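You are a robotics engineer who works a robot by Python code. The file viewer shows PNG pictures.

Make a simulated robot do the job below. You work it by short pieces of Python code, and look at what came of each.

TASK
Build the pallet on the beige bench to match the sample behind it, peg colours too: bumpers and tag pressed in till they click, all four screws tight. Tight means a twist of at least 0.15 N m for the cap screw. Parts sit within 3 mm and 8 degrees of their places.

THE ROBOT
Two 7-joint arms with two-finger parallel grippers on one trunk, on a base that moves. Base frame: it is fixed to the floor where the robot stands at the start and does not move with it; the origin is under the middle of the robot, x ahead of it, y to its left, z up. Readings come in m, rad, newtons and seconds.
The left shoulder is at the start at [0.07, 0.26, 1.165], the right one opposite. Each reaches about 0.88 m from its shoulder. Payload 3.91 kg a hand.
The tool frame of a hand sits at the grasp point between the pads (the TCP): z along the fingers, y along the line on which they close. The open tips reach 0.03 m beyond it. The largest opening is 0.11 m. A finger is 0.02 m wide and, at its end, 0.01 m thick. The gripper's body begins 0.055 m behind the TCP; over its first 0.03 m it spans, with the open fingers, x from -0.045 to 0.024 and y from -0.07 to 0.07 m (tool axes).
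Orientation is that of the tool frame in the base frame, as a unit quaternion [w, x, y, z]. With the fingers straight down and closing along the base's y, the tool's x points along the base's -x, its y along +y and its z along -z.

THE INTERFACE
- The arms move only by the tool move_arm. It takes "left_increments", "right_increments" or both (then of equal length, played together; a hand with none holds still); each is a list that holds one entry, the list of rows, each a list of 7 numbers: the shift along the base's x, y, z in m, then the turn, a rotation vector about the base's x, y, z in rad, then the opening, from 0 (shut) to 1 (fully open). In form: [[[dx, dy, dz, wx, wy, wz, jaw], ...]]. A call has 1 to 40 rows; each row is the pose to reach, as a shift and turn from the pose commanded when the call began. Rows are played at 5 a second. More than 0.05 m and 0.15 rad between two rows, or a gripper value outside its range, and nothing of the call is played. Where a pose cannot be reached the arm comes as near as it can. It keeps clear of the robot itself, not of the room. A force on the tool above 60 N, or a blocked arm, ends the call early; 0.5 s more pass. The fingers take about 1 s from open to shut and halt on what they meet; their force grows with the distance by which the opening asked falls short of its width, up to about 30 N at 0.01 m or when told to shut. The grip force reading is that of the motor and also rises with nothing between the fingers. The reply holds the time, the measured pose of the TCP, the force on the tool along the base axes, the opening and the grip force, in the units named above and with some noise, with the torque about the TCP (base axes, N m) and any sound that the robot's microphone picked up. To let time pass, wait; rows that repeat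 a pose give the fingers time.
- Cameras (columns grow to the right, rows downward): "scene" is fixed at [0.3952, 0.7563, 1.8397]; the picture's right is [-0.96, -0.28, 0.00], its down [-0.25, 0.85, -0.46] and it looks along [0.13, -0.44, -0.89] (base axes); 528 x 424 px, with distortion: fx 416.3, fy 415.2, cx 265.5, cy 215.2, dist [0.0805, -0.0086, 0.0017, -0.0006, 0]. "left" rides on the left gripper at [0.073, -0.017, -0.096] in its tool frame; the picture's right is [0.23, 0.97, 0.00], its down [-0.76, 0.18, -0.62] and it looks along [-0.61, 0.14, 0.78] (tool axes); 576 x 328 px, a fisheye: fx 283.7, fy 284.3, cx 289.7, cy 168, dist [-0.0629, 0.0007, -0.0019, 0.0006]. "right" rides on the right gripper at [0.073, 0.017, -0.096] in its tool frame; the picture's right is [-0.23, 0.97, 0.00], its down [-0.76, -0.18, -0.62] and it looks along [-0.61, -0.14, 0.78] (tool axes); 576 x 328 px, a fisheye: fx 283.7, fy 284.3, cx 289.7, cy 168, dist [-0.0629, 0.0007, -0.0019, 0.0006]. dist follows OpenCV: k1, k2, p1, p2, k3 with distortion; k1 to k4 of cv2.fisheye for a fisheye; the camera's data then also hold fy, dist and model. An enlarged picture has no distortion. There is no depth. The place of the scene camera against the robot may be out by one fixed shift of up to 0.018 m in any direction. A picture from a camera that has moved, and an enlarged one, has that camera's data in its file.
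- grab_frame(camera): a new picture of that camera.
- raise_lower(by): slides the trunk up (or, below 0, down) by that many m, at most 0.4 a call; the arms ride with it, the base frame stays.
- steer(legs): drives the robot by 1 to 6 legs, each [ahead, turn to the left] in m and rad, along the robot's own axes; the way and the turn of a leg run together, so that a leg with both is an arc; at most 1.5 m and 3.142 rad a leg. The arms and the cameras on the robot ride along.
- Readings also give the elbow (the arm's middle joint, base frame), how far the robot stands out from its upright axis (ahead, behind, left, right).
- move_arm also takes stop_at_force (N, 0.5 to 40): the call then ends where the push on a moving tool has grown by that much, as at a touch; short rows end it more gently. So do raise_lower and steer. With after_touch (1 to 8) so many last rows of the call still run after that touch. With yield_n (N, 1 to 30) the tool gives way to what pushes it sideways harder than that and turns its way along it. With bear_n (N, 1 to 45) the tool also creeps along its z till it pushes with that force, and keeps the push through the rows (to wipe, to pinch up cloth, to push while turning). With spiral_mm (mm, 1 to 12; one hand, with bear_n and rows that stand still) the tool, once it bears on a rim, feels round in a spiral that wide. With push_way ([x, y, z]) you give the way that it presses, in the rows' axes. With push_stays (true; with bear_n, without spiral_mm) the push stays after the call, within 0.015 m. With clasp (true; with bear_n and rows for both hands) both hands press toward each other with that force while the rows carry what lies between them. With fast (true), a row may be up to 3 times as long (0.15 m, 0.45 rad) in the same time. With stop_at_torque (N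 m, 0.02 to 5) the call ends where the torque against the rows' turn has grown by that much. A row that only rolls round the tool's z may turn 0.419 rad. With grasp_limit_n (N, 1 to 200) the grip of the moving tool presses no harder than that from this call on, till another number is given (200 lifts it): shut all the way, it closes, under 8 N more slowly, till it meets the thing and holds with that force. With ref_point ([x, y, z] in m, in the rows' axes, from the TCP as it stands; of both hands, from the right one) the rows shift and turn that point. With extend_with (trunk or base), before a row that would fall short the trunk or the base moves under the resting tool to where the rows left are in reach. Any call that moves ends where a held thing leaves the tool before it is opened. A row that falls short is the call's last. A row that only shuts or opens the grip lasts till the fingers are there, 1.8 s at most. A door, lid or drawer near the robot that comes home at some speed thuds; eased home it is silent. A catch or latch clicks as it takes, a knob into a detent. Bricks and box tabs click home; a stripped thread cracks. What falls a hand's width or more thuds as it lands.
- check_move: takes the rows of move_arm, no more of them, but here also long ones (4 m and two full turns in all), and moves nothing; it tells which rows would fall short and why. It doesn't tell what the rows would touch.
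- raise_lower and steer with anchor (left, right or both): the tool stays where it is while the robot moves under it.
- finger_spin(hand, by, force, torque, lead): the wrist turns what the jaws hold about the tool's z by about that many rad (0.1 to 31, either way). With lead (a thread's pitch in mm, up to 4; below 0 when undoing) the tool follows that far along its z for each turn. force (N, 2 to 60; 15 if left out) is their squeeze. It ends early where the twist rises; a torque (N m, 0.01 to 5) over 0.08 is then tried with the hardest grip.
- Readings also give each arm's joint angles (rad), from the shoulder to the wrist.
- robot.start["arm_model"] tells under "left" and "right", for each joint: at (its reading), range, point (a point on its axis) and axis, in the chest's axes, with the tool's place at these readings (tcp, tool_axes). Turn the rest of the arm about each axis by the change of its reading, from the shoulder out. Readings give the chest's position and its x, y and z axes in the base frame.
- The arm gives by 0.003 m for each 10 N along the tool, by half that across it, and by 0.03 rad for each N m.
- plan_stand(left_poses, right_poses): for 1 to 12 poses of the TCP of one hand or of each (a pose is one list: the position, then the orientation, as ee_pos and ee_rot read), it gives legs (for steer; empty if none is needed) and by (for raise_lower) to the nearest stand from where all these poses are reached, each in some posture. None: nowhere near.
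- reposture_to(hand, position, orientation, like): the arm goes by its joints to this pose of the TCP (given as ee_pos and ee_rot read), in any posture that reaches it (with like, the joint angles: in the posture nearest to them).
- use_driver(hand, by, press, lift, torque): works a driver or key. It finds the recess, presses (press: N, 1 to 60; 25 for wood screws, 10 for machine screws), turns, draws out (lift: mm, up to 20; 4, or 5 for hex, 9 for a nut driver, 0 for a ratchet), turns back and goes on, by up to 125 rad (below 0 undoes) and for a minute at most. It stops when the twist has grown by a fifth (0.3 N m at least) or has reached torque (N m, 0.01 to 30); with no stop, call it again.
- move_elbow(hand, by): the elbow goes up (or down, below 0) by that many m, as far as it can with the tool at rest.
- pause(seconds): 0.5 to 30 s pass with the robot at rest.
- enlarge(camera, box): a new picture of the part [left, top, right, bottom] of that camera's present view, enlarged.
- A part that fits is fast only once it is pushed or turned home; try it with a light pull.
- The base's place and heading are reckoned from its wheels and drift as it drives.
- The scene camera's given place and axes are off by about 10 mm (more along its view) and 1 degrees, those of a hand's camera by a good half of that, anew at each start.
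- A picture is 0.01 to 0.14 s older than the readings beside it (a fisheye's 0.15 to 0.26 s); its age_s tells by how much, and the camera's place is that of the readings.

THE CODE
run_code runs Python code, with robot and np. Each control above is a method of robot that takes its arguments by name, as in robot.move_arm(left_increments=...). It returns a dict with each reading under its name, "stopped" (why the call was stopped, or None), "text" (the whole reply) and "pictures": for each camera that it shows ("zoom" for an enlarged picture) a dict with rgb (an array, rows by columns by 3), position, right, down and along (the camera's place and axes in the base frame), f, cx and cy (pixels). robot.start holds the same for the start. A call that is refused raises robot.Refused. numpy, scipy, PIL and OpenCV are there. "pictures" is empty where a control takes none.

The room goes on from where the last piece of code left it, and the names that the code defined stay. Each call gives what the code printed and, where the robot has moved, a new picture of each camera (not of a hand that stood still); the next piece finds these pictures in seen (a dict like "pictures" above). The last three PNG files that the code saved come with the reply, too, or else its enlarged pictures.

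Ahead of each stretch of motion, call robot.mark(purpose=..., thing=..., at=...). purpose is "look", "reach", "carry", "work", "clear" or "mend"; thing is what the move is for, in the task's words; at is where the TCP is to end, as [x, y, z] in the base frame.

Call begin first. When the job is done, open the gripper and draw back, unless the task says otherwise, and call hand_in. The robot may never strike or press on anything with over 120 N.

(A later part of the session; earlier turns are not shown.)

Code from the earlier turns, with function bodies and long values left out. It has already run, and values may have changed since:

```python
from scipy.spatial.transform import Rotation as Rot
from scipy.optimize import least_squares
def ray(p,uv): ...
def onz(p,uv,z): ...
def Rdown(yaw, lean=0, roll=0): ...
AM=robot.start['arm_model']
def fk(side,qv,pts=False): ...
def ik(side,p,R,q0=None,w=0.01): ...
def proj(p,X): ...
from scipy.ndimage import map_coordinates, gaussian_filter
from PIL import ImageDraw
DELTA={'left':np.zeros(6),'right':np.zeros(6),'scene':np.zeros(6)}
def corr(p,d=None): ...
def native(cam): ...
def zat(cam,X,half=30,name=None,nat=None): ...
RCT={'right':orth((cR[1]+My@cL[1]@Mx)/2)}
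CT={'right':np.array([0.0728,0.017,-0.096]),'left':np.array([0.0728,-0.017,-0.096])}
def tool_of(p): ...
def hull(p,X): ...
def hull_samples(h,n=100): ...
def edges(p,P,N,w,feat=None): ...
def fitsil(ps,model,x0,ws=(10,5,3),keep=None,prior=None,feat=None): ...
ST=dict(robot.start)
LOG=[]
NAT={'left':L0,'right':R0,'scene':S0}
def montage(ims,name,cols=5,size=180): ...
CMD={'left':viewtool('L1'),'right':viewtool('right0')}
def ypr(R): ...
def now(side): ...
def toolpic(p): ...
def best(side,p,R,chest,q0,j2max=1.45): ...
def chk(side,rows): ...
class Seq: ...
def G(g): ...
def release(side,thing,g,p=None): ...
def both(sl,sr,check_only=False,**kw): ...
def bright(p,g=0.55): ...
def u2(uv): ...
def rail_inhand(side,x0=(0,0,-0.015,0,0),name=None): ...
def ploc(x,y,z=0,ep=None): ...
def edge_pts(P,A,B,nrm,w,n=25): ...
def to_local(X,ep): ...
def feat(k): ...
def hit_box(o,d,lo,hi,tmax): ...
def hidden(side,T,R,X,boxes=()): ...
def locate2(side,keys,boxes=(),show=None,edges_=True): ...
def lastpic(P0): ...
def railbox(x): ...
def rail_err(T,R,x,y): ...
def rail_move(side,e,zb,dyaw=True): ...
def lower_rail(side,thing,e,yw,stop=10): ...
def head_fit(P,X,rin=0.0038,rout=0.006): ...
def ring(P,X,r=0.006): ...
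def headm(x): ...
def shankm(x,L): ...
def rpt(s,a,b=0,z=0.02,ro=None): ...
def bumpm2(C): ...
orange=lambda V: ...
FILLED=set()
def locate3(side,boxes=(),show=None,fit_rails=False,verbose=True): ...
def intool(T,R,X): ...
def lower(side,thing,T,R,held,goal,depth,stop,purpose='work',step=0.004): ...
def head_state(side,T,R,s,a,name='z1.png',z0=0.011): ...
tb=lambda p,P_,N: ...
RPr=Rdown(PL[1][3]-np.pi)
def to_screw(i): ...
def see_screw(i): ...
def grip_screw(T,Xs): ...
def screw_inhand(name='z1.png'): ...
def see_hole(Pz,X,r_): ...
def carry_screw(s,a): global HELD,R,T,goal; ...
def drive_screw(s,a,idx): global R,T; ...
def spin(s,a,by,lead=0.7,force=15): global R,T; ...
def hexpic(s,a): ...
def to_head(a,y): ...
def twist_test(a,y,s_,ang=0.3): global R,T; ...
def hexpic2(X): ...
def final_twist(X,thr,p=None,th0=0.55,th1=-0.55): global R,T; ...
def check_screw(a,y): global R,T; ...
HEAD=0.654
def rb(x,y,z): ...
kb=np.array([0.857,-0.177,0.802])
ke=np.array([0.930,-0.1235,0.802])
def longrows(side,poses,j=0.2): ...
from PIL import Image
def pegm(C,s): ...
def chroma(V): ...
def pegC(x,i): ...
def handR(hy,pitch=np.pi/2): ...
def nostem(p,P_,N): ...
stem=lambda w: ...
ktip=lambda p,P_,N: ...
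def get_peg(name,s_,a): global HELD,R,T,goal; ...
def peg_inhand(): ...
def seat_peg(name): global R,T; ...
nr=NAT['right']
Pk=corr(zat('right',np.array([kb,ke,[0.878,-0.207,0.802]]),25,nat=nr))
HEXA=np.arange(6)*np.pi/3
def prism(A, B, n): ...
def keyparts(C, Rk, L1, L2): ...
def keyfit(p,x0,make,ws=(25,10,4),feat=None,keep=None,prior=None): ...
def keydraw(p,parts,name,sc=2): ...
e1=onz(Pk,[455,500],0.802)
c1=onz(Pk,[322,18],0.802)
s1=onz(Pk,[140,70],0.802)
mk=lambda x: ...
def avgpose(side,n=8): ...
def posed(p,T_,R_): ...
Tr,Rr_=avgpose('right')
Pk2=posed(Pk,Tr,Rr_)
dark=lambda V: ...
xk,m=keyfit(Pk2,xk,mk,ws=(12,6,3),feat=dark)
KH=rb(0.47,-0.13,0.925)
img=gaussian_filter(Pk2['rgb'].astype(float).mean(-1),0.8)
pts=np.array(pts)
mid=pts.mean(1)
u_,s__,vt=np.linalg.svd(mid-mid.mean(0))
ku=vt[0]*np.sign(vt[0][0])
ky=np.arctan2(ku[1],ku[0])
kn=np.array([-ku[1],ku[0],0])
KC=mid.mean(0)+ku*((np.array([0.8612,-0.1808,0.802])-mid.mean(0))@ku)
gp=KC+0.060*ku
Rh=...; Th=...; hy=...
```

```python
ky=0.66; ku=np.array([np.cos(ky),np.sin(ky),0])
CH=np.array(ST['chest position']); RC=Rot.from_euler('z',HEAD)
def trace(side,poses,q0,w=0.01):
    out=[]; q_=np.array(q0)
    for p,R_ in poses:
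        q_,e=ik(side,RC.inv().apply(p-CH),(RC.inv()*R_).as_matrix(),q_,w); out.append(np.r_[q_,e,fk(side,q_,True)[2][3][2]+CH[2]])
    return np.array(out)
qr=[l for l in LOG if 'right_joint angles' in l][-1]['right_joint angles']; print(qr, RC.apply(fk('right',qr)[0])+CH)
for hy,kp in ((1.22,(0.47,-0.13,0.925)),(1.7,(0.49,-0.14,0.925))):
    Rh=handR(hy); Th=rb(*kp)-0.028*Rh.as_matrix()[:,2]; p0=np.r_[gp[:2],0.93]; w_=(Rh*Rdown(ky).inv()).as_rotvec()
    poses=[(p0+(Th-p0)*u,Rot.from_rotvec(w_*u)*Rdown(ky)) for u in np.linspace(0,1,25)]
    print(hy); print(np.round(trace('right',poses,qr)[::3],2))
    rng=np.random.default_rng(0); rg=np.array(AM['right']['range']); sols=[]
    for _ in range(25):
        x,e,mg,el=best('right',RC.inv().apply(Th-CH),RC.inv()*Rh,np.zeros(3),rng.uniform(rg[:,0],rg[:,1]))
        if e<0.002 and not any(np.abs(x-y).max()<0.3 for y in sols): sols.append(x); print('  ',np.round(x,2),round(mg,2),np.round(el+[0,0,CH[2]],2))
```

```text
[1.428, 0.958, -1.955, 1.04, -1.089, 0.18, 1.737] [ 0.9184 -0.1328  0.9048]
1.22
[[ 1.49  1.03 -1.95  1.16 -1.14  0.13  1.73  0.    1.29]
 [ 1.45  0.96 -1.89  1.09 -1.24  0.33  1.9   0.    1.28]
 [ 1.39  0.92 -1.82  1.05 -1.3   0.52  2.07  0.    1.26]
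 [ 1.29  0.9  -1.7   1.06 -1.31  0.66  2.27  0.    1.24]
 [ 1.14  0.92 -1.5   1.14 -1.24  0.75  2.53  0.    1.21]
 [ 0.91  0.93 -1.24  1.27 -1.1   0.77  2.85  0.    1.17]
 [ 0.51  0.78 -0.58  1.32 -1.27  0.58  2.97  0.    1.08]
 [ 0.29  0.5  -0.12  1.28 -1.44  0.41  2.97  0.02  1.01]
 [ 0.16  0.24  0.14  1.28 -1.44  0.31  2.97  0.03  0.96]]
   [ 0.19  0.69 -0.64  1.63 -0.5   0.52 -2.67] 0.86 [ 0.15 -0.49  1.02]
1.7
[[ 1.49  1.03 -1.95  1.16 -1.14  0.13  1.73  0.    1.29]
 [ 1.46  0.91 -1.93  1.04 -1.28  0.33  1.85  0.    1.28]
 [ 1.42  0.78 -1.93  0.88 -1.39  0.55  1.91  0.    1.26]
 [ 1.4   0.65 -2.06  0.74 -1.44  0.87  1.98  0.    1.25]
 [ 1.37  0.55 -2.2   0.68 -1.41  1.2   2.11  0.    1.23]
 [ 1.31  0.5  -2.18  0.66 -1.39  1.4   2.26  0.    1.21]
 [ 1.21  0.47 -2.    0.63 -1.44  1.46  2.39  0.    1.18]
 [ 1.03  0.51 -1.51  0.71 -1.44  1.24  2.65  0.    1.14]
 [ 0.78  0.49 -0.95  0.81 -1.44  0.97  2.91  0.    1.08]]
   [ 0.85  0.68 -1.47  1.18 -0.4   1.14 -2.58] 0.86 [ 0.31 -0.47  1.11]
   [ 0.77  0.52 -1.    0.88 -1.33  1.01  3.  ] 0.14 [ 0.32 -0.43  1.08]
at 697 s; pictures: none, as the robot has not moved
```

```python
ql=[l for l in LOG if 'left_joint angles' in l][-1]['left_joint angles']; print(ql, AM['left']['range'])
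def handR2(hy,pitch,roll): return handR(hy,pitch)*Rot.from_euler('z',roll)
def recv(Rh):
    M=Rh.as_matrix(); z=-M[:,0]; y=M[:,2]; x=np.cross(y,z); A=Rot.from_matrix(np.c_[x,y,z]); B=A*Rot.from_euler('z',np.pi)
    return A if (A*RPr.inv()).magnitude()<(B*RPr.inv()).magnitude() else B
def margin(side,Q):
    rg=np.array(AM[side]['range']); return np.minimum(Q[:,:7]-rg[:,0],rg[:,1]-Q[:,:7]).min(0)
res=[]
for hy in (1.2,1.5,1.8):
  for pitch in (0.9,1.2,1.57):
    for roll in (-0.8,-0.5,0.5,0.8):
        Rh=handR2(hy,pitch,roll); KH=rb(0.49,-0.13,0.93); Th=KH-0.028*Rh.as_matrix()[:,2]; p0=np.r_[gp[:2],0.93]; w_=(Rh*Rdown(ky).inv()).as_rotvec()
        if np.linalg.norm(w_)>2.3: continue
        Qr=trace('right',[(p0+(Th-p0)*u,Rot.from_rotvec(w_*u)*Rdown(ky)) for u in np.linspace(0,1,9)],qr)
        Rl=recv(Rh); Tl=KH-0.06*Rl.as_matrix()[:,2]; wl=(Rl*RPr.inv()).as_rotvec(); pl=CMD['left'][0]+[0,0,0.05]
        Ql=trace('left',[(pl+(Tl-pl)*u,Rot.from_rotvec(wl*u)*RPr) for u in np.linspace(0,1,6)],ql)
        print(hy,pitch,roll,'turns',np.round([np.linalg.norm(w_),np.linalg.norm(wl)],2),'R',np.round(Qr[-1],2),'L',np.round(Ql[-1],2),'up',np.round(RC.inv().apply(Rh.as_matrix()[:,0]),2))
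```

```text
[1.386, -0.147, -2.016, 1.616, -1.164, -0.192, -0.161] [[-1.15192, 2.96706], [-0.40143, 2.56563], [-2.56563, 2.56563], [0.03491, 2.51327], [-1.46608, 1.46608], [-2.00713, 2.00713], [-3.00197, 3.00197]]
1.2 0.9 -0.8 turns [1.43 1.03] R [ 0.29  0.37 -0.09  1.83 -1.44 -0.37  2.97  0.02  0.99] L [ 1.21  0.25 -1.99  1.94  0.04 -0.88 -0.86  0.    1.17] up [-0.51  0.66  0.55]
1.2 0.9 -0.5 turns [1.66 0.83] R [ 0.2   0.24  0.08  1.76 -1.44 -0.41  2.97  0.05  0.96] L [ 1.29  0.26 -1.79  1.82 -0.47 -0.47 -0.57  0.    1.21] up [-0.25  0.68  0.69]
1.2 1.2 -0.8 turns [1.61 0.87] R [ 0.28  0.68 -0.51  1.81 -0.81  0.04  2.97  0.    1.03] L [ 1.44 -0.   -2.06  1.93 -0.56 -1.04 -0.28  0.    1.25] up [-0.58  0.5   0.65]
1.2 1.2 -0.5 turns [1.81 0.62] R [ 0.18  0.25  0.14  1.69 -1.44 -0.17  2.97  0.01  0.96] L [ 1.46  0.05 -1.86  1.81 -0.81 -0.58 -0.29  0.    1.27] up [-0.33  0.47  0.82]
1.2 1.57 -0.8 turns [1.87 0.8 ] R [ 0.35  0.77 -0.94  1.62 -0.2   0.54  2.97  0.    1.05] L [ 1.54 -0.35 -2.08  1.78 -1.29 -0.91  0.28  0.    1.29] up [-0.67  0.26  0.7 ]
1.2 1.57 -0.5 turns [2.02 0.5 ] R [ 0.15  0.52 -0.32  1.56 -0.85  0.43  2.97  0.    0.99] L [ 1.6  -0.28 -1.95  1.66 -1.18 -0.51 -0.02  0.    1.31] up [-0.45  0.17  0.88]
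1.5 0.9 -0.8 turns [1.22 1.14] R [ 0.59  0.6  -0.57  1.69 -1.31 -0.04  2.97  0.    1.06] L [ 1.47 -0.1  -2.23  1.94 -0.4  -1.25  0.17  0.    1.26] up [-0.68  0.48  0.55]
1.5 0.9 -0.5 turns [1.43 0.93] R [ 0.51  0.49 -0.35  1.53 -1.44 -0.05  2.97  0.03  1.04] L [ 1.3   0.17 -1.85  1.91 -0.53 -0.82 -0.22  0.    1.21] up [-0.44  0.58  0.69]
1.5 0.9 0.5 turns [2.25 0.82] R [ 1.05  0.08 -2.36  0.06 -1.44  1.98  2.97  0.13  1.11] L [ 1.44 -0.2  -2.06  0.71 -0.86  1.04 -0.63  0.    1.26] up [0.52 0.51 0.69]
1.5 1.2 -0.8 turns [1.44 0.96] R [ 0.71  0.81 -1.1   1.62 -0.67  0.43  2.97  0.    1.11] L [ 1.44 -0.3  -2.03  1.8  -1.35 -1.07  0.71  0.    1.26] up [-0.7   0.3   0.65]
1.5 1.2 -0.5 turns [1.61 0.72] R [ 0.42  0.48 -0.27  1.49 -1.4   0.13  2.97  0.    1.02] L [ 1.48 -0.09 -1.88  1.8  -1.04 -0.72  0.22  0.    1.27] up [-0.46  0.35  0.82]
1.5 1.57 -0.8 turns [1.74 0.85] R [ 0.56  0.7  -0.97  1.36 -0.63  0.83  2.79  0.    1.07] L [ 1.46 -0.37 -1.97  1.64 -1.44 -0.85  0.43  0.03  1.27] up [-0.72  0.05  0.7 ]
1.5 1.57 -0.5 turns [1.87 0.57] R [ 0.51  0.65 -0.81  1.33 -0.83  0.79  2.97  0.    1.05] L [ 1.51 -0.37 -1.85  1.5  -1.44 -0.53  0.26  0.    1.29] up [-0.48  0.03  0.88]
1.8 0.9 -0.8 turns [1.04 1.3 ] R [ 1.11  0.71 -1.43  1.53 -0.92  0.44  2.91  0.    1.18] L [ 1.41 -0.37 -2.12  1.74 -1.44 -1.17  1.26  0.01  1.25] up [-0.8   0.26  0.55]
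1.8 0.9 -0.5 turns [1.22 1.1 ] R [ 0.81  0.56 -0.78  1.41 -1.44  0.18  2.97  0.    1.1 ] L [ 1.35 -0.03 -1.87  1.89 -0.95 -1.06  0.48  0.    1.23] up [-0.59  0.42  0.69]
1.8 0.9 0.5 turns [1.99 0.9 ] R [ 1.16  0.05 -2.54  0.2  -1.44  1.96  2.97  0.09  1.14] L [ 1.33  0.07 -1.68  1.13 -0.89  0.52 -0.37  0.    1.22] up [0.34 0.64 0.69]
1.8 0.9 0.8 turns [2.25 1.03] R [ 1.17  0.1  -2.54  0.31 -1.44  1.98  2.97  0.13  1.15] L [ 1.36 -0.24 -2.2   0.5  -0.66  1.35 -0.36  0.    1.22] up [0.6  0.58 0.55]
1.8 1.2 -0.8 turns [1.3  1.12] R [ 0.95  0.68 -1.29  1.32 -0.94  0.73  2.71  0.    1.14] L [ 1.44 -0.37 -2.    1.66 -1.44 -0.94  0.93  0.03  1.26] up [-0.76  0.08  0.65]
1.8 1.2 -0.5 turns [1.44 0.91] R [ 0.91  0.66 -1.2   1.3  -1.03  0.7   2.95  0.    1.13] L [ 1.51 -0.27 -1.9   1.7  -1.3  -0.71  0.73  0.    1.28] up [-0.54  0.2   0.82]
1.8 1.2 0.5 turns [2.1  0.78] R [ 1.14  0.12 -2.38  0.32 -1.44  1.98  2.97  0.06  1.14] L [ 1.46 -0.17 -1.84  0.86 -1.09  0.66 -0.3   0.    1.27] up [0.39 0.42 0.82]
1.8 1.57 -0.8 turns [1.64 0.98] R [ 0.92  0.48 -1.32  0.81 -1.26  1.22  2.2   0.    1.11] L [ 1.44 -0.37 -1.92  1.53 -1.44 -0.75  0.55  0.06  1.26] up [-0.7  -0.16  0.7 ]
1.8 1.57 -0.5 turns [1.74 0.76] R [ 0.95  0.41 -1.37  0.66 -1.44  1.27  2.3   0.    1.11] L [ 1.51 -0.37 -1.84  1.44 -1.44 -0.46  0.48  0.03  1.29] up [-0.47 -0.11  0.88]
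1.8 1.57 0.5 turns [2.26 0.76] R [ 1.07  0.21 -2.13  0.44 -1.44  1.98  2.97  0.02  1.12] L [ 1.67 -0.37 -2.47  0.9  -0.48  1.06  0.41  0.02  1.33] up [0.47 0.11 0.88]
at 697 s; pictures: none, as the robot has not moved
```

```python
rgs=np.array(AM['right']['range'])
def solve_hand(flip,zk=0.94,wlean=0.05):
    def f(x,ret=False):
        Tq,Rq_=fk('right',x[:7]); Tl,Rl=fk('left',x[7:]); up=Rq_[:,0]*(-1 if flip else 1); K=Tq+0.028*Rq_[:,2]
        r=[Tl-(K+0.06*up),0.2*(Rl[:,2]+up),0.2*np.cross(Rl[:,1],Rq_[:,2]),[K[2]+CH[2]-zk]]
        mg=np.r_[np.minimum(x[:7]-rgs[:,0],rgs[:,1]-x[:7]),np.minimum(x[7:]-rgs[:,0],rgs[:,1]-x[7:])]
        if ret: return K+[0,0,CH[2]],up,Rq_,mg,np.linalg.norm(np.concatenate(r))
        return np.concatenate([10*np.concatenate(r),0.3*np.exp(-4*mg),wlean*up[:2],0.3*(K[:2]-[0.48,-0.08]),0.01*(x[7:]-ql)])
    x0=np.r_[[0.56,0.7,-0.97,1.36,-0.63,0.83,2.7-(np.pi if flip else 0)],[1.46,-0.1,-1.97,1.64,-1.2,-0.5,0.3]]
    s=least_squares(f,x0,bounds=(np.r_[rgs[:,0],rgs[:,0]],np.r_[rgs[:,1],rgs[:,1]])); K,up,Rq_,mg,e=f(s.x,True)
    print('K',np.round(K,3),'up',np.round(up,2),'z_r',np.round(Rq_[:,2],2),'min margin',mg.min().round(2),round(e,4)); print('  R',np.round(s.x[:7],2),'L',np.round(s.x[7:],2)); return K,Rq_
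for wl_ in (0.02,0.1,0.3,1.0): solve_hand(False,wlean=wl_)
solve_hand(True,wlean=1.0)
```

```text
K [ 0.535 -0.086  0.94 ] up [-0.31  0.88  0.36] z_r [0.94 0.33 0.01] min margin 0.7 0.0001
  R [ 0.06  0.35 -0.91  1.82  0.58 -0.14  2.15] L [ 0.98  0.5  -1.62  1.72 -0.08 -0.13 -2.13]
K [ 0.497 -0.069  0.94 ] up [-0.07  0.61  0.79] z_r [ 0.98  0.18 -0.06] min margin 0.57 0.0001
  R [-0.09  0.17 -0.85  1.9   0.69 -0.19  2.43] L [ 1.4   0.33 -1.76  1.76 -0.7  -0.14 -1.63]
K [0.677 0.039 0.939] up [-0.29  0.13  0.95] z_r [0.48 0.88 0.02] min margin 0.35 0.0008
  R [ 0.65 -0.05 -0.07  0.66 -1.01  0.16  2.6 ] L [ 1.62  0.08 -1.98  1.18 -0.96 -0.01 -0.91]
K [0.648 0.098 0.939] up [-0.05  0.02  1.  ] z_r [ 0.36  0.93 -0.  ] min margin 0.25 0.0018
  R [ 0.72 -0.15  0.05  0.47 -1.12  0.03  2.68] L [ 1.68  0.03 -2.14  1.05 -1.07  0.33 -0.85]
K [0.476 0.058 0.94 ] up [0.   0.01 1.  ] z_r [ 0.11  0.99 -0.01] min margin 0.45 0.0005
  R [ 0.7   0.47 -1.39  1.51 -0.1   0.45  0.73] L [ 1.78  0.09 -2.1   1.78 -1.02  0.11 -0.01]
at 697 s; pictures: none, as the robot has not moved
```

```python
def solve_hand(xy,zk=0.94,wlean=0.05,x0=None):
    def f(x,ret=False):
        Tq,Rq_=fk('right',x[:7]); Tl,Rl=fk('left',x[7:]); up=Rq_[:,0]; K=Tq+0.028*Rq_[:,2]
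        r=[Tl-(K+0.06*up),0.2*(Rl[:,2]+up),0.2*np.cross(Rl[:,1],Rq_[:,2]),[K[2]+CH[2]-zk],K[:2]-xy]
        mg=np.r_[np.minimum(x[:7]-rgs[:,0],rgs[:,1]-x[:7]),np.minimum(x[7:]-rgs[:,0],rgs[:,1]-x[7:])]
        if ret: return K+[0,0,CH[2]],up,Rq_,mg,np.linalg.norm(np.concatenate(r))
        return np.concatenate([10*np.concatenate(r),0.3*np.exp(-6*mg),wlean*up[:2],0.01*(x[7:]-ql)])
    x0=np.r_[[0.8,0.6,-1.1,1.1,-1.1,0.9,2.7],[1.46,-0.1,-1.97,1.64,-1.2,-0.5,0.3]] if x0 is None else x0
    s=least_squares(f,x0,bounds=(np.r_[rgs[:,0],rgs[:,0]],np.r_[rgs[:,1],rgs[:,1]])); K,up,Rq_,mg,e=f(s.x,True)
    Rh=RC*Rot.from_matrix(Rq_); KH=rb(*K); Th=KH-0.028*Rh.as_matrix()[:,2]
    t=chk('right',longrows('right',[(np.r_[gp[:2],0.831],Rdown(ky)),(np.r_[gp[:2],0.93],Rdown(ky)),(Th,Rh)]))
    print('K',np.round(K,3),'up',np.round(up,2),'z_r',np.round(Rq_[:,2],2),'min margin',mg.min().round(2),'turn',round((Rh*Rdown(ky).inv()).magnitude(),2),t[:90]); print('  R',np.round(s.x[:7],2),'L',np.round(s.x[7:],2)); return KH,Rh
SOL={}
for xy in ((0.50,-0.12),(0.52,-0.04),(0.55,0.02)):
    for wl_ in (0.1,0.2,0.4): SOL[xy,wl_]=solve_hand(xy,wlean=wl_)
```

```text
K [ 0.5  -0.12  0.94] up [-0.36  0.24  0.9 ] z_r [-0.59  0.68 -0.43] min margin 0.25 turn 1.33 every row is in reach
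  R [ 1.35  0.16 -2.21  0.67 -1.22  1.48  2.75] L [ 1.58 -0.14 -1.87  1.68 -1.1  -0.45  0.94]
K [ 0.5  -0.12  0.94] up [-0.28  0.21  0.94] z_r [-0.56  0.75 -0.34] min margin 0.24 turn 1.45 every row is in reach
  R [ 1.31  0.18 -2.19  0.62 -1.22  1.57  2.76] L [ 1.6  -0.16 -1.87  1.6  -1.1  -0.3   0.81]
K [ 0.5   -0.119  0.94 ] up [-0.17  0.16  0.97] z_r [-0.5   0.84 -0.22] min margin 0.21 turn 1.61 every row is in reach
  R [ 1.25  0.2  -2.14  0.57 -1.24  1.66  2.78] L [ 1.62 -0.19 -1.87  1.46 -1.12 -0.11  0.63]
K [ 0.52 -0.04  0.94] up [0.06 0.42 0.9 ] z_r [ 0.98  0.15 -0.14] min margin 0.43 turn 2.72 right hand would fall short: row 3 (row 3: the arm would meet the other arm; short by 0.04
  R [-0.05  0.04 -0.83  1.85  0.71 -0.3   2.57] L [ 1.58  0.19 -1.9   1.54 -0.82  0.17 -1.57]
K [ 0.52 -0.04  0.94] up [0.05 0.29 0.95] z_r [ 0.99  0.12 -0.09] min margin 0.34 turn 2.85 right hand would fall short: row 3 (row 3: the arm would meet the other arm; short by 0.03
  R [-0.11 -0.04 -0.72  1.82  0.61 -0.19  2.66] L [ 1.65  0.08 -1.96  1.49 -0.91  0.2  -1.55]
K [ 0.52 -0.04  0.94] up [-0.19  0.03  0.98] z_r [-0.38  0.92 -0.1 ] min margin 0.22 turn 1.73 every row is in reach
  R [ 1.14  0.09 -1.85  0.39 -1.24  1.57  2.78] L [ 1.72 -0.13 -2.02  1.56 -1.1  -0.04  0.52]
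K [0.55 0.02 0.94] up [-0.03  0.48  0.88] z_r [ 0.94  0.3  -0.13] min margin 0.4 turn 2.55 right hand would fall short: row 3 (row 3: the arm would meet the other arm; short by 0.07
  R [ 0.05  0.   -0.81  1.73  0.51 -0.32  2.59] L [ 1.55  0.38 -1.88  1.62 -0.77  0.1  -1.55]
K [0.55 0.02 0.94] up [-0.02  0.33  0.94] z_r [ 0.96  0.28 -0.08] min margin 0.32 turn 2.7 right hand would fall short: row 3 (row 3: the arm would meet the other arm; short by 0.07
  R [-0.02 -0.08 -0.69  1.7   0.42 -0.2   2.68] L [ 1.64  0.25 -1.96  1.56 -0.87  0.14 -1.49]
K [0.55  0.02  0.939] up [-0.22 -0.05  0.97] z_r [-0.13  0.99  0.02] min margin 0.22 turn 1.92 every row is in reach
  R [ 0.97  0.09 -1.19  0.39 -1.24  1.12  2.78] L [ 1.76 -0.08 -2.11  1.56 -1.09 -0.02  0.2 ]
at 697 s; pictures: scene
```

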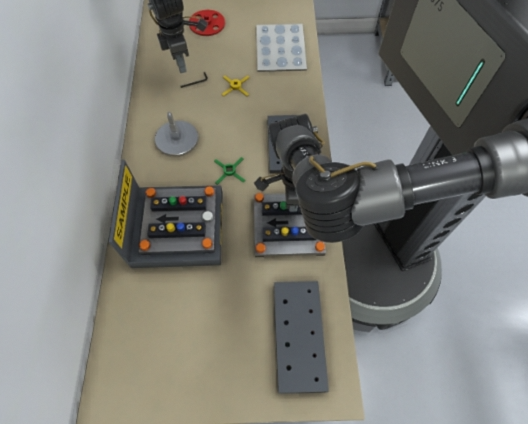

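```python
KH,Rh=SOL[(0.50,-0.12),0.2]; Rl=recv(Rh); up=Rh.as_matrix()[:,0]; zr=Rh.as_matrix()[:,2]; Th=KH-0.028*zr
print(KH,ypr(Rl),Rl.as_matrix().round(2), 'short leg',(Rh*Rdown(ky).inv()).apply([np.sin(ky),-np.cos(ky),0]))
pl=CMD['left'][0]
for d in (0.060,0.070):
    L_=longrows('left',[(pl,RPr),(pl,RPr),(KH+0.125*up,Rl),(KH+0.125*up,Rl),(KH+d*up,Rl),(KH+d*up,Rl)],j=0.25)
    R__=longrows('right',[(np.r_[gp[:2],0.831],Rdown(ky)),(np.r_[gp[:2],0.93],Rdown(ky)),(Th-0.1*zr,Rh),(Th,Rh),(Th,Rh),(Th-0.08*zr,Rh)],j=0.06)
    print(d,robot.check_move(left_increments=[L_],right_increments=[R__])['text'])
```

```text
[0.6184 0.2261 0.9396] [-1.8127  0.0969  0.3476] [[ 0.24  0.9   0.35]
 [ 0.97 -0.26  0.01]
 [ 0.1   0.34 -0.94]] short leg [-0.2384 -0.9663 -0.0968]
0.06 right hand would fall short: row 3, 6 (row 3: joint 3 at its end (1 is at the shoulder); short by 0.19 m and 0.733 rad; another posture of the arm reaches the last pose; with extend_with the robot looks for a place from which the rows are in reach)
0.07 right hand would fall short: row 3, 6 (row 3: joint 3 at its end (1 is at the shoulder); short by 0.19 m and 0.733 rad; another posture of the arm reaches the last pose; with extend_with the robot looks for a place from which the rows are in reach)
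at 697 s; pictures: scene
```

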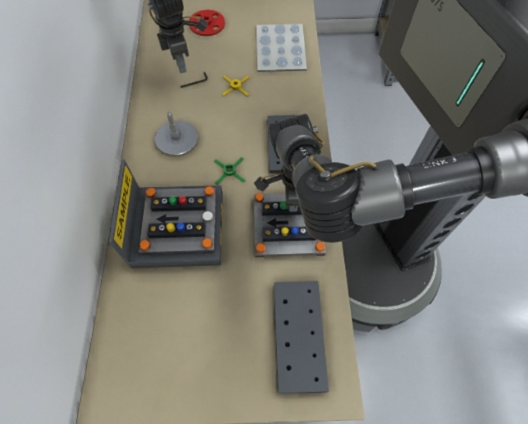

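```python
def test_hand(KH,Rh):
    Rl=recv(Rh); up=Rh.as_matrix()[:,0]; zr=Rh.as_matrix()[:,2]; Th=KH-0.028*zr; pl=CMD['left'][0]; g0=np.r_[gp[:2],0.831]; g1=np.r_[gp[:2],0.95]
    L_=longrows('left',[(pl,RPr),(pl,RPr),(KH+0.125*up,Rl),(KH+0.06*up,Rl),(KH+0.06*up+0.04*zr,Rl),(ploc(0.034,-0.038,0.14),Rdown(ypr(Rl)[0])),(ploc(0.034,-0.038,0.14),Rdown(ypr(Rl)[0])),(ploc(0.034,-0.038,0.14),Rdown(ypr(Rl)[0]))],j=0.25)
    R__=longrows('right',[(g0,Rdown(ky)),(g1,Rdown(ky)),(Th,Rh),(Th,Rh),(Th,Rh),(Th,Rh),(g1,Rdown(ky)),(g0,Rdown(ky))],j=0.2)
    t=robot.check_move(left_increments=[L_],right_increments=[R__])['text']
    ok=[chk('right',longrows('right',[(g0,Rdown(ky)),(g1,Rdown(ky)),(Th+d,Rh)])).startswith('every') for d in 0.025*np.vstack([np.eye(3),-np.eye(3)])]
    print(t[:200],ok)
for xy,wl_ in (((0.50,-0.12),0.1),((0.48,-0.13),0.1),((0.48,-0.13),0.2),((0.46,-0.13),0.1)):
    KH,Rh=solve_hand(xy,wlean=wl_); test_hand(KH,Rh); SOL[xy,wl_]=(KH,Rh)
for hy,pitch,roll in ((1.8,1.2,-0.5),(1.9,1.25,-0.4),(2.0,1.2,-0.3)):
    print(hy,pitch,roll); test_hand(rb(0.49,-0.12,0.94),handR2(hy,pitch,roll))
```

```text
K [ 0.5  -0.12  0.94] up [-0.36  0.24  0.9 ] z_r [-0.59  0.68 -0.43] min margin 0.25 turn 1.33 every row is in reach
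  R [ 1.35  0.16 -2.21  0.67 -1.22  1.48  2.75] L [ 1.58 -0.14 -1.87  1.68 -1.1  -0.45  0.94]
every row is in reach [True, True, True, True, True, True]
K [ 0.48  -0.13   0.939] up [-0.31  0.25  0.92] z_r [-0.64  0.66 -0.4 ] min margin 0.24 turn 1.36 every row is in reach
  R [ 1.36  0.19 -2.23  0.74 -1.23  1.49  2.76] L [ 1.58 -0.16 -1.85  1.68 -1.11 -0.4   1.  ]
every row is in reach [True, True, True, True, True, True]
K [ 0.48  -0.129  0.94 ] up [-0.24  0.22  0.94] z_r [-0.61  0.72 -0.33] min margin 0.23 turn 1.46 every row is in reach
  R [ 1.32  0.2  -2.23  0.7  -1.23  1.57  2.77] L [ 1.59 -0.17 -1.85  1.61 -1.11 -0.28  0.89]
every row is in reach [True, True, True, True, True, True]
K [ 0.46  -0.13   0.939] up [-0.26  0.24  0.94] z_r [-0.68  0.65 -0.35] min margin 0.23 turn 1.41 every row is in reach
  R [ 1.35  0.19 -2.25  0.79 -1.24  1.51  2.77] L [ 1.59 -0.17 -1.85  1.7  -1.11 -0.34  1.07]
every row is in reach [True, True, True, True, True, True]
1.8 1.2 -0.5
every row is in reach [True, True, True, True, True, True]
1.9 1.25 -0.4
every row is in reach [True, True, True, True, True, True]
2.0 1.2 -0.3
every row is in reach [True, True, True, True, True, True]
at 697 s; pictures: scene
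```

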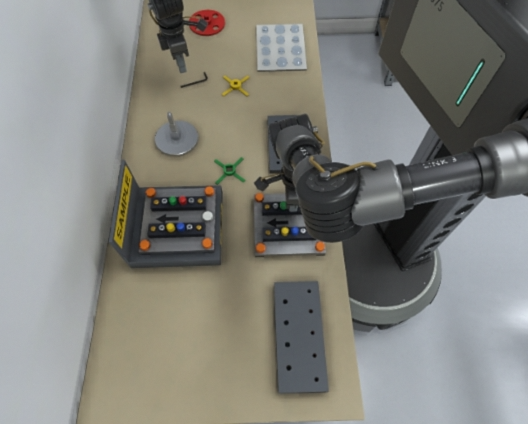

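```python
KH,Rh=SOL[(0.48,-0.13),0.2]
release('left','red peg',0.028)
TCr=Tr-CMD['right'][0]; Rerr=Rr_*CMD['right'][1].inv()
g=np.r_[gp[:2],0.839]-TCr; Rg=Rerr.inv()*Rdown(ky)
robot.mark(purpose='reach',thing='hex key for the screws',at=(g-[0,0,0.008]).tolist())
r=Seq('right').path([g+[0,0,0.03],g],Rg,rad=0.01,n=6).row().row().go(); print(r['right_joint angles'])
Tr,Rr_=now('right'); Pk3=corr(zat('right',np.array([KC+0.03*ku,KC+0.09*ku]),25,nat=NAT['right']))
keydraw(bright(Pk3,0.7),keyparts(KC,Rot.from_euler('z',ky).as_matrix(),0.092,0.032)[:1],'z1.png')
```

```text
left t 697.7 pos [0.4729, 0.2269, 0.8734] ypr [-2.8386 -0.0099 -0.0015] F [-1.0, 0.5, -0.3] T [-0.02, 0.0, 0.03] gap 0.0276 0.0 stop None ["left joints allow a turn about the tool's z of: [3.142, -3.142]"]
right t 699.4 pos [0.9085, -0.141, 0.8385] ypr [ 0.6581 -0.0038 -0.0013] F [1.3, 0.2, 0.4] T [-0.01, -0.02, -0.02] gap 0.0212 0.0 stop None ["right joints allow a turn about the tool's z of: [1.571, -5.061]"]
[1.265, 0.911, -1.944, 0.942, -0.949, 0.187, 1.693]
right now [ 0.9096 -0.1428  0.8387] [ 0.6597 -0.0044  0.002 ] minus cmd [ 1.7677 -0.8423  1.0986] [12.1314  0.9698 -4.7968]
at 699 s; pictures: scene, right, left, z1.png
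```

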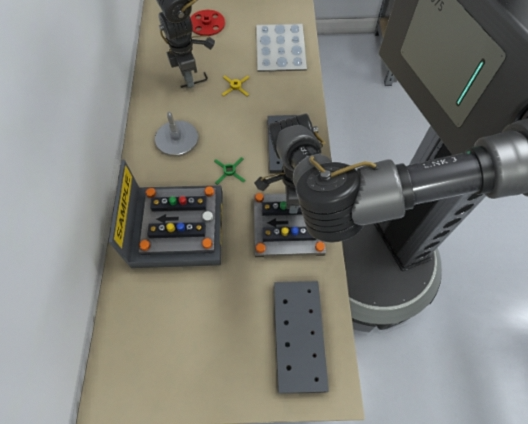

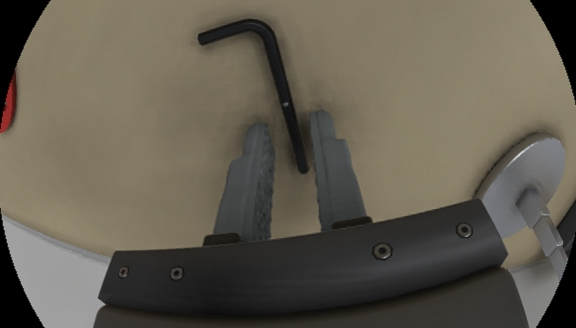

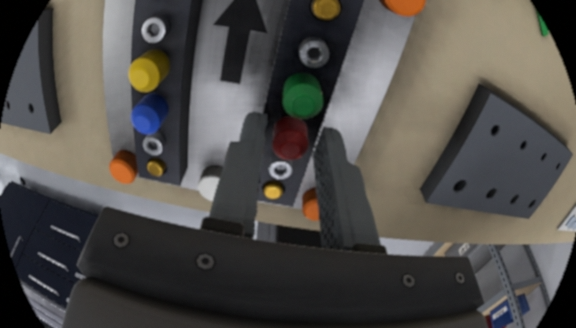

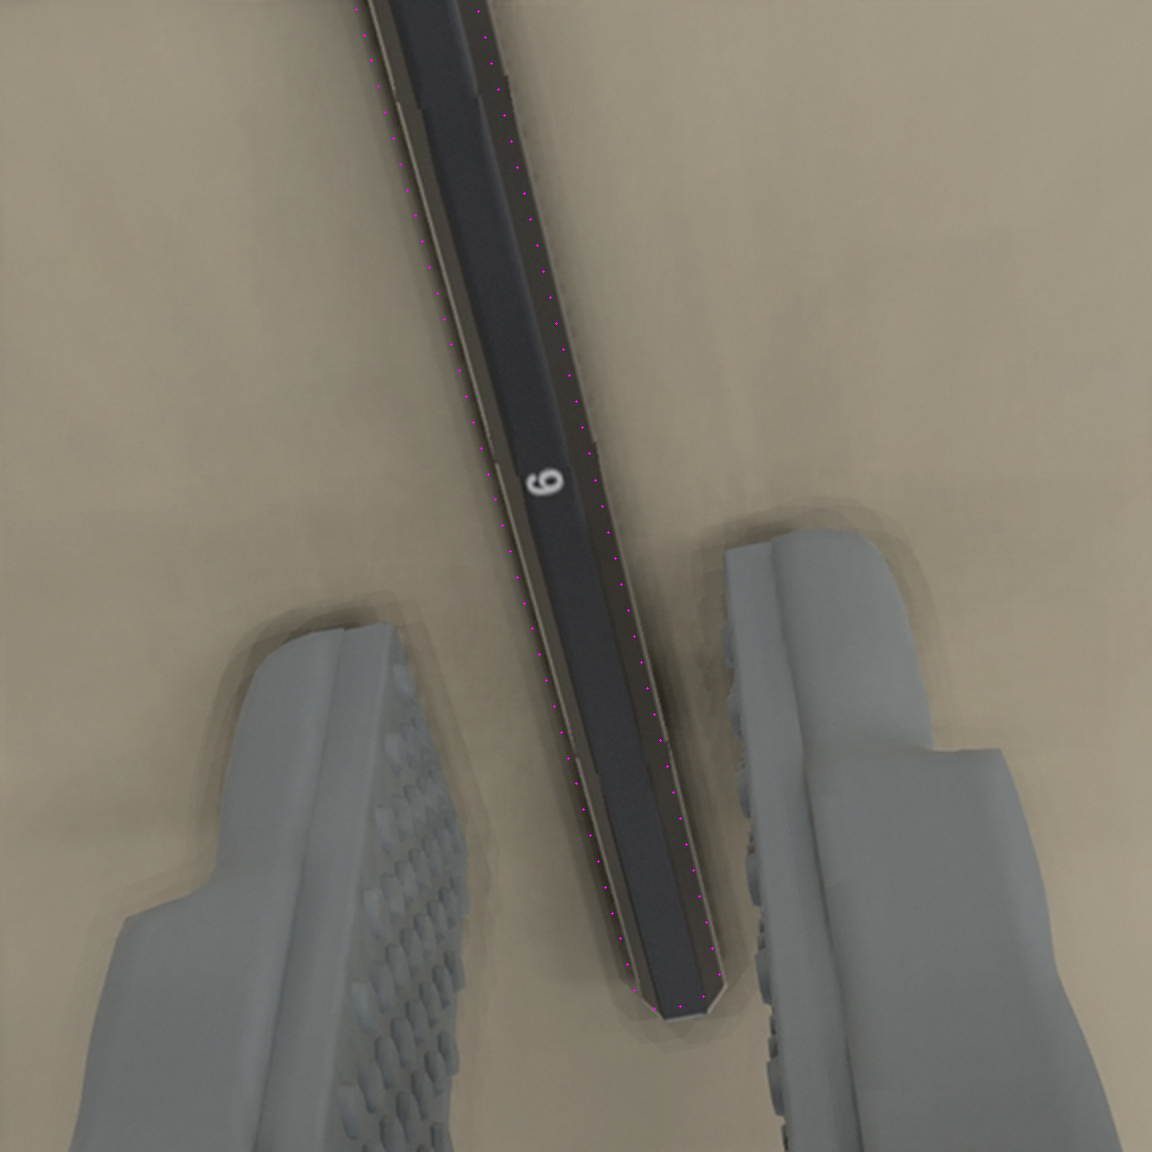

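```python
Pk4=corr(zat('right',np.array([KC,KC+0.09*ku,KC-0.032*kn]),25,nat=NAT['right']))
p0=CMD['right'][0].copy(); s=Seq('right')
for dz in (0.003,0.0055,0.007,0.0085,0.010,0.0115,0.013): s.row(p0-[0,0,dz])
r=s.go(stop_at_force=2.5)
Tr2,Rr2=now('right'); CMD['right']=(p0+[0,0,Tr2[2]-Tr[2]],CMD['right'][1])
assert r['stopped']
r=Seq('right').row(j=0).row().go()
Tr2,Rr2=now('right'); GK=(CMD['right'][0].copy(),CMD['right'][1],Tr2.copy(),Rr2)
zat('right',np.array([KC,KC+0.09*ku,KC-0.032*kn]),25,'z1.png',nat=NAT['right']);
```

```text
right t 701.0 pos [0.9082, -0.1413, 0.8309] ypr [ 0.6581 -0.0038 -0.0013] F [-0.8, -0.2, 0.5] T [-0.03, 0.02, -0.02] gap 0.0208 0.0 stop stopped in row 6 (right hand): the force on the tool changed by as much as was asked; the commanded pose now lies on the row's line, as far along as the tool got ["right joints allow a turn about the tool's z of: [1.571, -5.061]", "stopped in row 6 (right hand): the force on the tool changed by as much as was asked; the commanded pose now lies on the row's line, as far along as the tool got"]
right now [ 0.9083 -0.1432  0.8312] [ 0.6592 -0.0044  0.0012] minus cmd [ 0.5317 -1.2356  6.6135] [11.5413  0.4734 -5.3321]
right t 702.0 pos [0.9084, -0.1414, 0.831] ypr [ 0.6581 -0.0038 -0.0013] F [0.4, -0.7, 0.3] T [-0.01, -0.04, -0.02] gap 0.0056 30.5 stop None ["right joints allow a turn about the tool's z of: [1.571, -5.061]"]
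right now [ 0.9086 -0.1432  0.8312] [ 0.6589 -0.0045  0.0014] minus cmd [ 0.8321 -1.2339  1.0995] [11.7259  0.5457 -5.5668]
at 702 s; pictures: scene, right, z1.png
```

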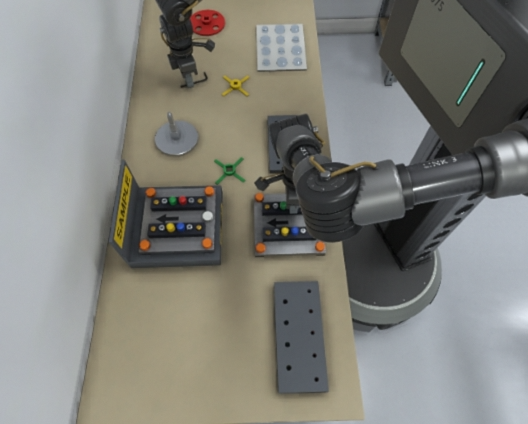

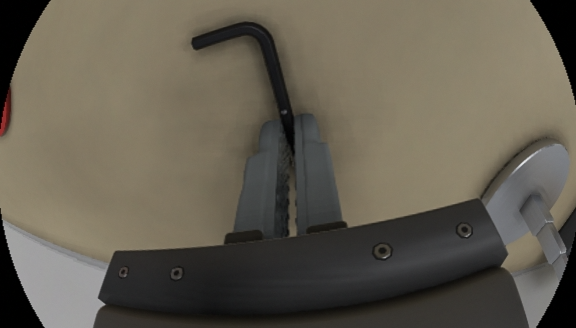

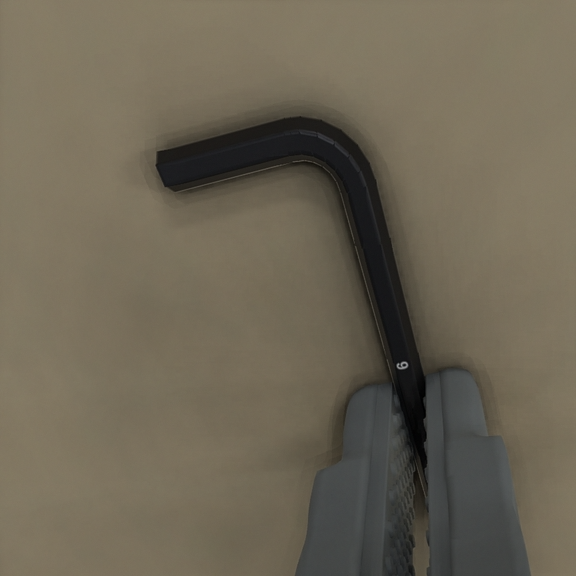

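```python
Rl=recv(Rh); up=Rh.as_matrix()[:,0]; zr=Rh.as_matrix()[:,2]; Th=KH-0.029*zr
pr=CMD['right'][0].copy(); pl=CMD['left'][0].copy(); hov=KH+0.115*up
sr=Seq('right').path([np.r_[pr[:2],0.985],np.r_[0.3*pr[:2]+0.7*Th[:2],0.985],Th],Rh,rad=0.06,n=22,rw=(0.15,0.97)).row().row()
sl=Seq('left').path([np.r_[pl[:2],0.95],np.r_[pl[:2]+0.3*(hov-pl)[:2],1.06],hov],Rl,G(0.026),rad=0.04,n=18,rw=(0.2,0.97))
print(both(sl,sr,check_only=True))
def poses_of(s): return [(CMD[s.side][0]+np.array(r[:3]),Rot.from_rotvec(r[3:6])*CMD[s.side][1]) for r in s.rows]
for (a,Ra),(b,Rb) in list(zip(poses_of(sr),poses_of(sl)))[::2]:
    kp=np.array([a+Ra.apply(v) for v in ([0.063,0,0.029],[0.063,0.032,0.029],[0.063,-0.032,0.029],[-0.033,0,0.029])]); ft=b+Rb.apply([0,0,0.032])
    body=np.array([a+Ra.apply([0,0,-t]) for t in np.linspace(0,0.35,15)]); dsp=np.linalg.norm(body-np.c_[np.tile([0.871,0.073],(15,1)),np.minimum(body[:,2],0.91)],axis=1).min()
    print(a.round(3),b.round(3),'key-left tips',np.linalg.norm(kp-ft,axis=1).min().round(3),'axis-spindle',dsp.round(3),'key low',kp[:,2].min().round(3))
```

```text
every row is in reach
[ 0.908 -0.142  0.834] [0.474 0.227 0.874] key-left tips 0.53 axis-spindle 0.217 key low 0.804
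[ 0.908 -0.142  0.859] [0.474 0.227 0.89 ] key-left tips 0.529 axis-spindle 0.218 key low 0.83
[ 0.908 -0.142  0.906] [0.474 0.227 0.919] key-left tips 0.527 axis-spindle 0.218 key low 0.876
[ 0.901 -0.133  0.965] [0.477 0.226 0.955] key-left tips 0.507 axis-spindle 0.216 key low 0.932
[ 0.86  -0.081  0.985] [0.486 0.225 0.995] key-left tips 0.426 axis-spindle 0.172 key low 0.948
[ 0.811 -0.021  0.985] [0.497 0.223 1.034] key-left tips 0.331 axis-spindle 0.134 key low 0.945
[0.763 0.04  0.985] [0.525 0.218 1.054] key-left tips 0.226 axis-spindle 0.135 key low 0.942
[0.718 0.096 0.981] [0.553 0.212 1.051] key-left tips 0.129 axis-spindle 0.152 key low 0.938
[0.681 0.143 0.969] [0.569 0.21  1.048] key-left tips 0.059 axis-spindle 0.154 key low 0.926
[0.653 0.178 0.957] [0.571 0.209 1.048] key-left tips 0.03 axis-spindle 0.146 key low 0.915
[0.637 0.198 0.95 ] [0.571 0.209 1.048] key-left tips 0.02 axis-spindle 0.141 key low 0.909
[0.635 0.2   0.949] [0.571 0.209 1.048] key-left tips 0.02 axis-spindle 0.142 key low 0.908
at 702 s; pictures: scene
```

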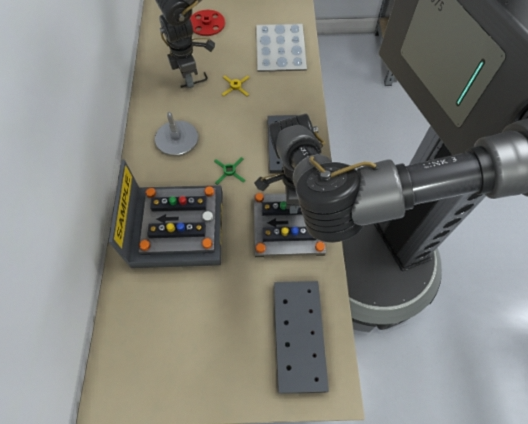

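```python
robot.mark(purpose='carry',thing='hex key for the screws',at=Th.tolist())
r=both(sl,sr)
Tr,Rr_=now('right'); Tl,Rl_=now('left')
Kc=Tr+Rr_.apply([0.060,0,0.029])
Pa=zat('right',np.array([Kc,Tr+Rr_.apply([0,0,0.029]),Tr+Rr_.apply([0.06,-0.032,0.029])]),25,'z1.png',nat=NAT['right'])
Pb=zat('left',np.array([Kc,Tr+Rr_.apply([-0.03,0,0.029]),Tr+Rr_.apply([0.06,-0.032,0.029])]),25,'z2.png',nat=NAT['left'])
```

```text
left t 706.9 pos [0.5709, 0.2088, 1.0482] ypr [-1.7742  0.0296  0.3298] F [0.0, -0.5, -0.3] T [-0.01, 0.0, -0.01] gap 0.0266 0.1 stop None ["left joints allow a turn about the tool's z of: [4.189, -2.094]", "right joints allow a turn about the tool's z of: [0.349, -6.283]"]
[1.696, -0.138, -1.782, 1.744, -1.176, -0.213, 1.007]
right t 706.9 pos [0.6362, 0.202, 0.9483] ypr [-0.1015  1.2325  0.1099] F [-0.5, 0.9, -0.5] T [0.01, 0.01, -0.04] gap 0.0056 29.7 stop None ["left joints allow a turn about the tool's z of: [4.189, -2.094]", "right joints allow a turn about the tool's z of: [0.349, -6.283]"]
[1.321, 0.201, -2.218, 0.698, -1.215, 1.562, 2.789]
right now [0.6345 0.1989 0.9484] [-0.1008  1.2335  0.1104] minus cmd [-0.9151 -1.4229 -0.5913] [-4.6857 -1.3969 -6.071 ]
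left now [0.5702 0.2098 1.0502] [-1.7723  0.0294  0.3286] minus cmd [-0.728   0.5995  2.1029] [-10.2642   6.5637  -2.3294]
at 707 s; pictures: scene, right, left, z1.png, z2.png
```

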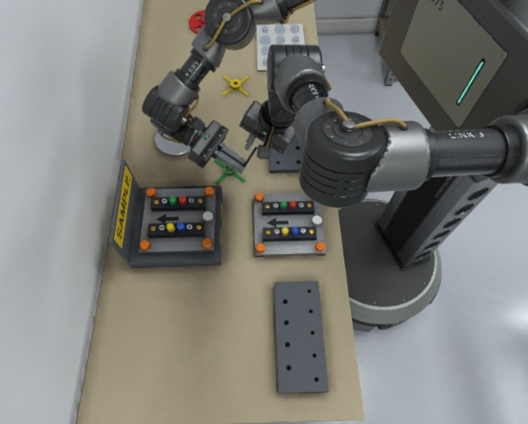

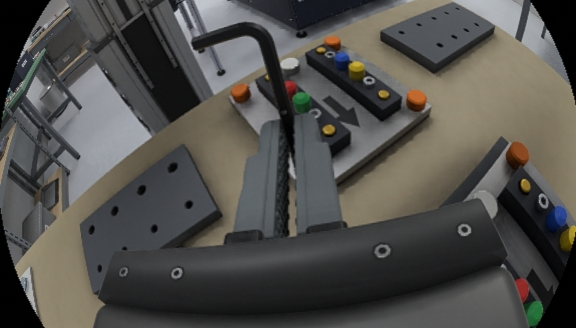

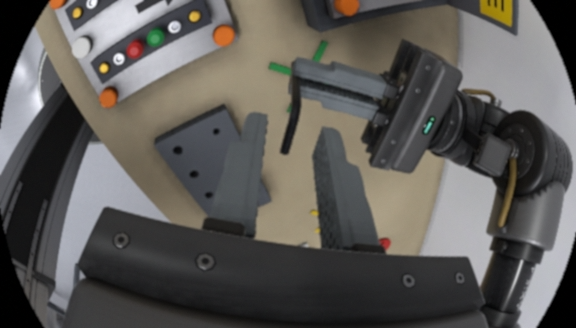

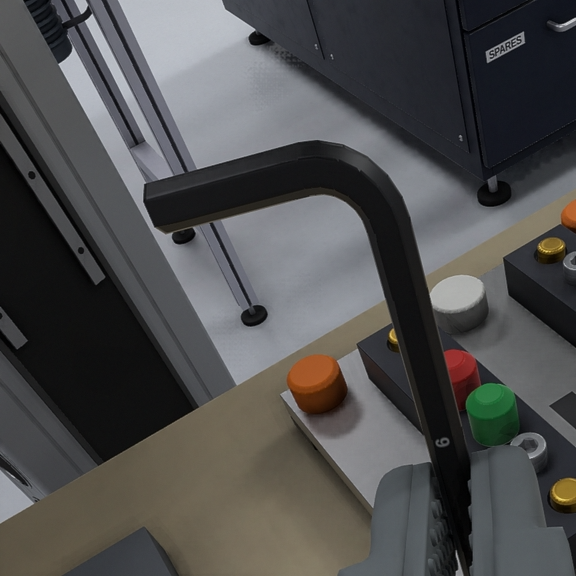

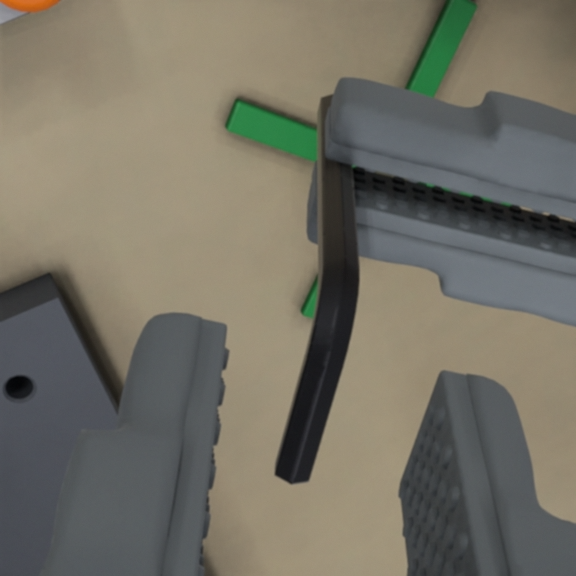

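```python
def tpic(p):   # picture posed in the plain tool frame
    c=p['cam']; d=DELTA[c]; o=CT[c]+RCT[c]@d[:3]; R_=RCT[c]@Rot.from_rotvec(d[3:]).as_matrix()
    n=dict(p); n.pop('sm',None); n.update(position=o,right=R_[:,0],down=R_[:,1],along=R_[:,2]); return n
def onplane(p,uv,X0,n):
    o,d=ray(p,uv); return o+d*((X0-o)@n)/(d@n)
Pat=tpic(Pa); RKt=np.c_[[-1,0,0],[0,1,0],[0,0,-1.]]
mkr=lambda x:(np.array([x[0],x[1],0.029]),Rot.from_euler('z',x[2]).as_matrix()@RKt,0.0925,x[3])
vis_r=lambda p,P_,N:P_[:,1]<440
xr,m=keyfit(Pat,[0.060,0,0,0.032],mkr,ws=(10,5,3),keep=vis_r); print(xr*1e3,m)
im1=keydraw(bright(Pat,0.7),keyparts(*mkr(xr)),None,sc=1)
Cw=Tr+Rr_.apply(mkr(xr)[0]); Rw_=Rr_.as_matrix()@mkr(xr)[1]
Pbw=posed(Pb,Tl,Rl_); im2=keydraw(bright(Pbw,0.7),keyparts(Cw,Rw_,0.0925,xr[3]),None,sc=1)
montage([im1,im2],'z1.png',2,700)
print('key in left tool',Rl_.inv().apply(Cw-Tl)*1e3,(Rl_.inv().as_matrix()@Rw_).round(3))
```

```text
[59.8466  0.1534 -0.834  32.6411] 0.37528886987246324
key in left tool [-0.8218 -0.5516 57.783 ] [[ 0.006  1.    -0.006]
 [ 0.007  0.006  1.   ]
 [ 1.    -0.006 -0.007]]
at 707 s; pictures: z1.png
```

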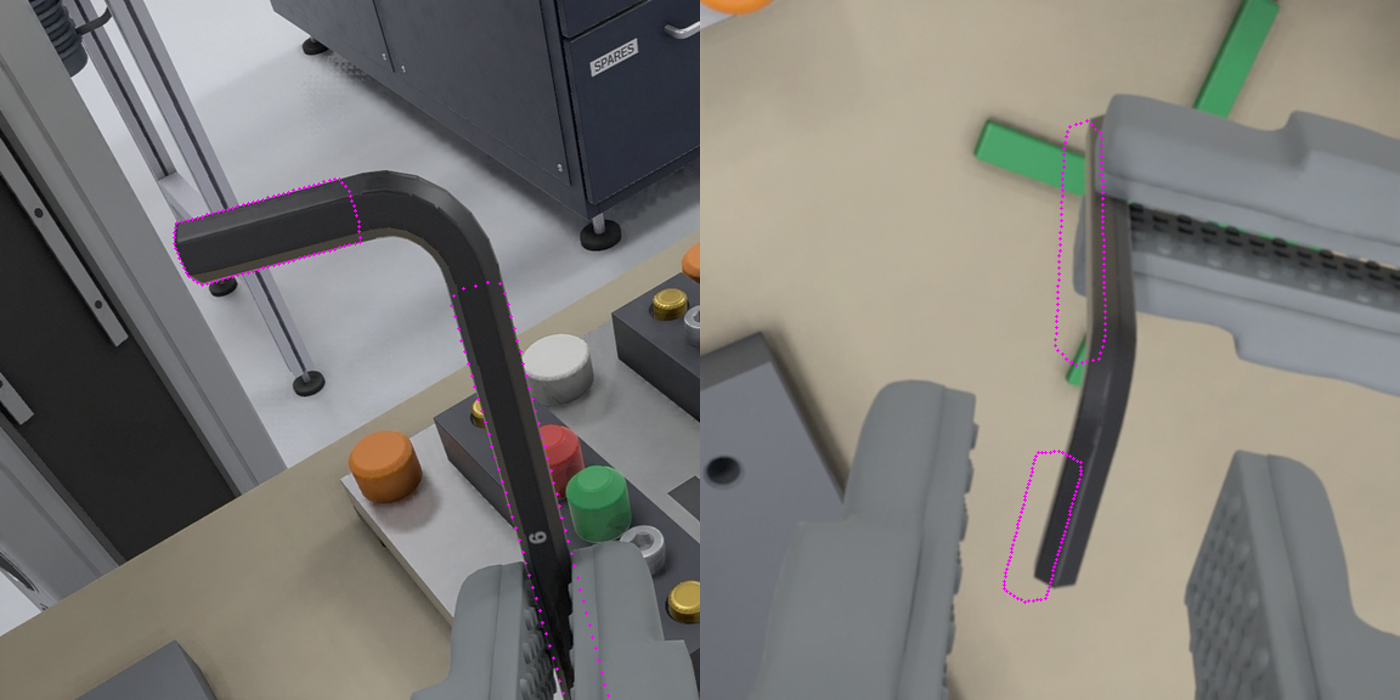

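```python
Pbt=tpic(Pb); RK0=Rl_.inv().as_matrix()@Rw_; C0=Rl_.inv().apply(Cw-Tl)
mkl=lambda x:(x[:3],Rot.from_rotvec(x[3:6]).as_matrix()@RK0,0.0925,0.0326)
vis_l=lambda p,P_,N:(P_[:,1]>250)|((N[:,0]<-0.5)&(P_[:,1]>100)&(P_[:,1]<160))|((N[:,0]>0.5)&(P_[:,1]>205)&(P_[:,1]<215))
xl,m=keyfit(Pbt,np.r_[C0+[0.001,0.0048,0],0,0,0],mkl,ws=(10,5,3),keep=vis_l,prior=lambda x:np.r_[x[3:6]/0.008,(x[2]-C0[2])/0.002]); print(xl*1e3,m)
keydraw(bright(Pbt,0.7),keyparts(*mkl(xl)),'z1.png',sc=2)
# long leg alone in the right camera
X=keyparts(*mkr(xr))[0]
f_=lambda y:keyparts(np.array([0.06,y[0],0.029]),Rot.from_euler('z',y[1]).as_matrix()@RKt,0.05,0.03)[0]
y,m,d_=fitsil([Pat],f_,[0,0],ws=(8,4),keep=lambda p,P_,N:(np.abs(N[:,0])>0.8)&(P_[:,1]<450)); print(y*1e3,m,len(d_[0][1]))
```

```text
[ 0.1978  4.0626 63.6594 -5.1443  0.2978  5.4648] 0.17716225435430033
[ 0.1582 -0.8611] 0.7499386748245911 79
at 707 s; pictures: z1.png
```

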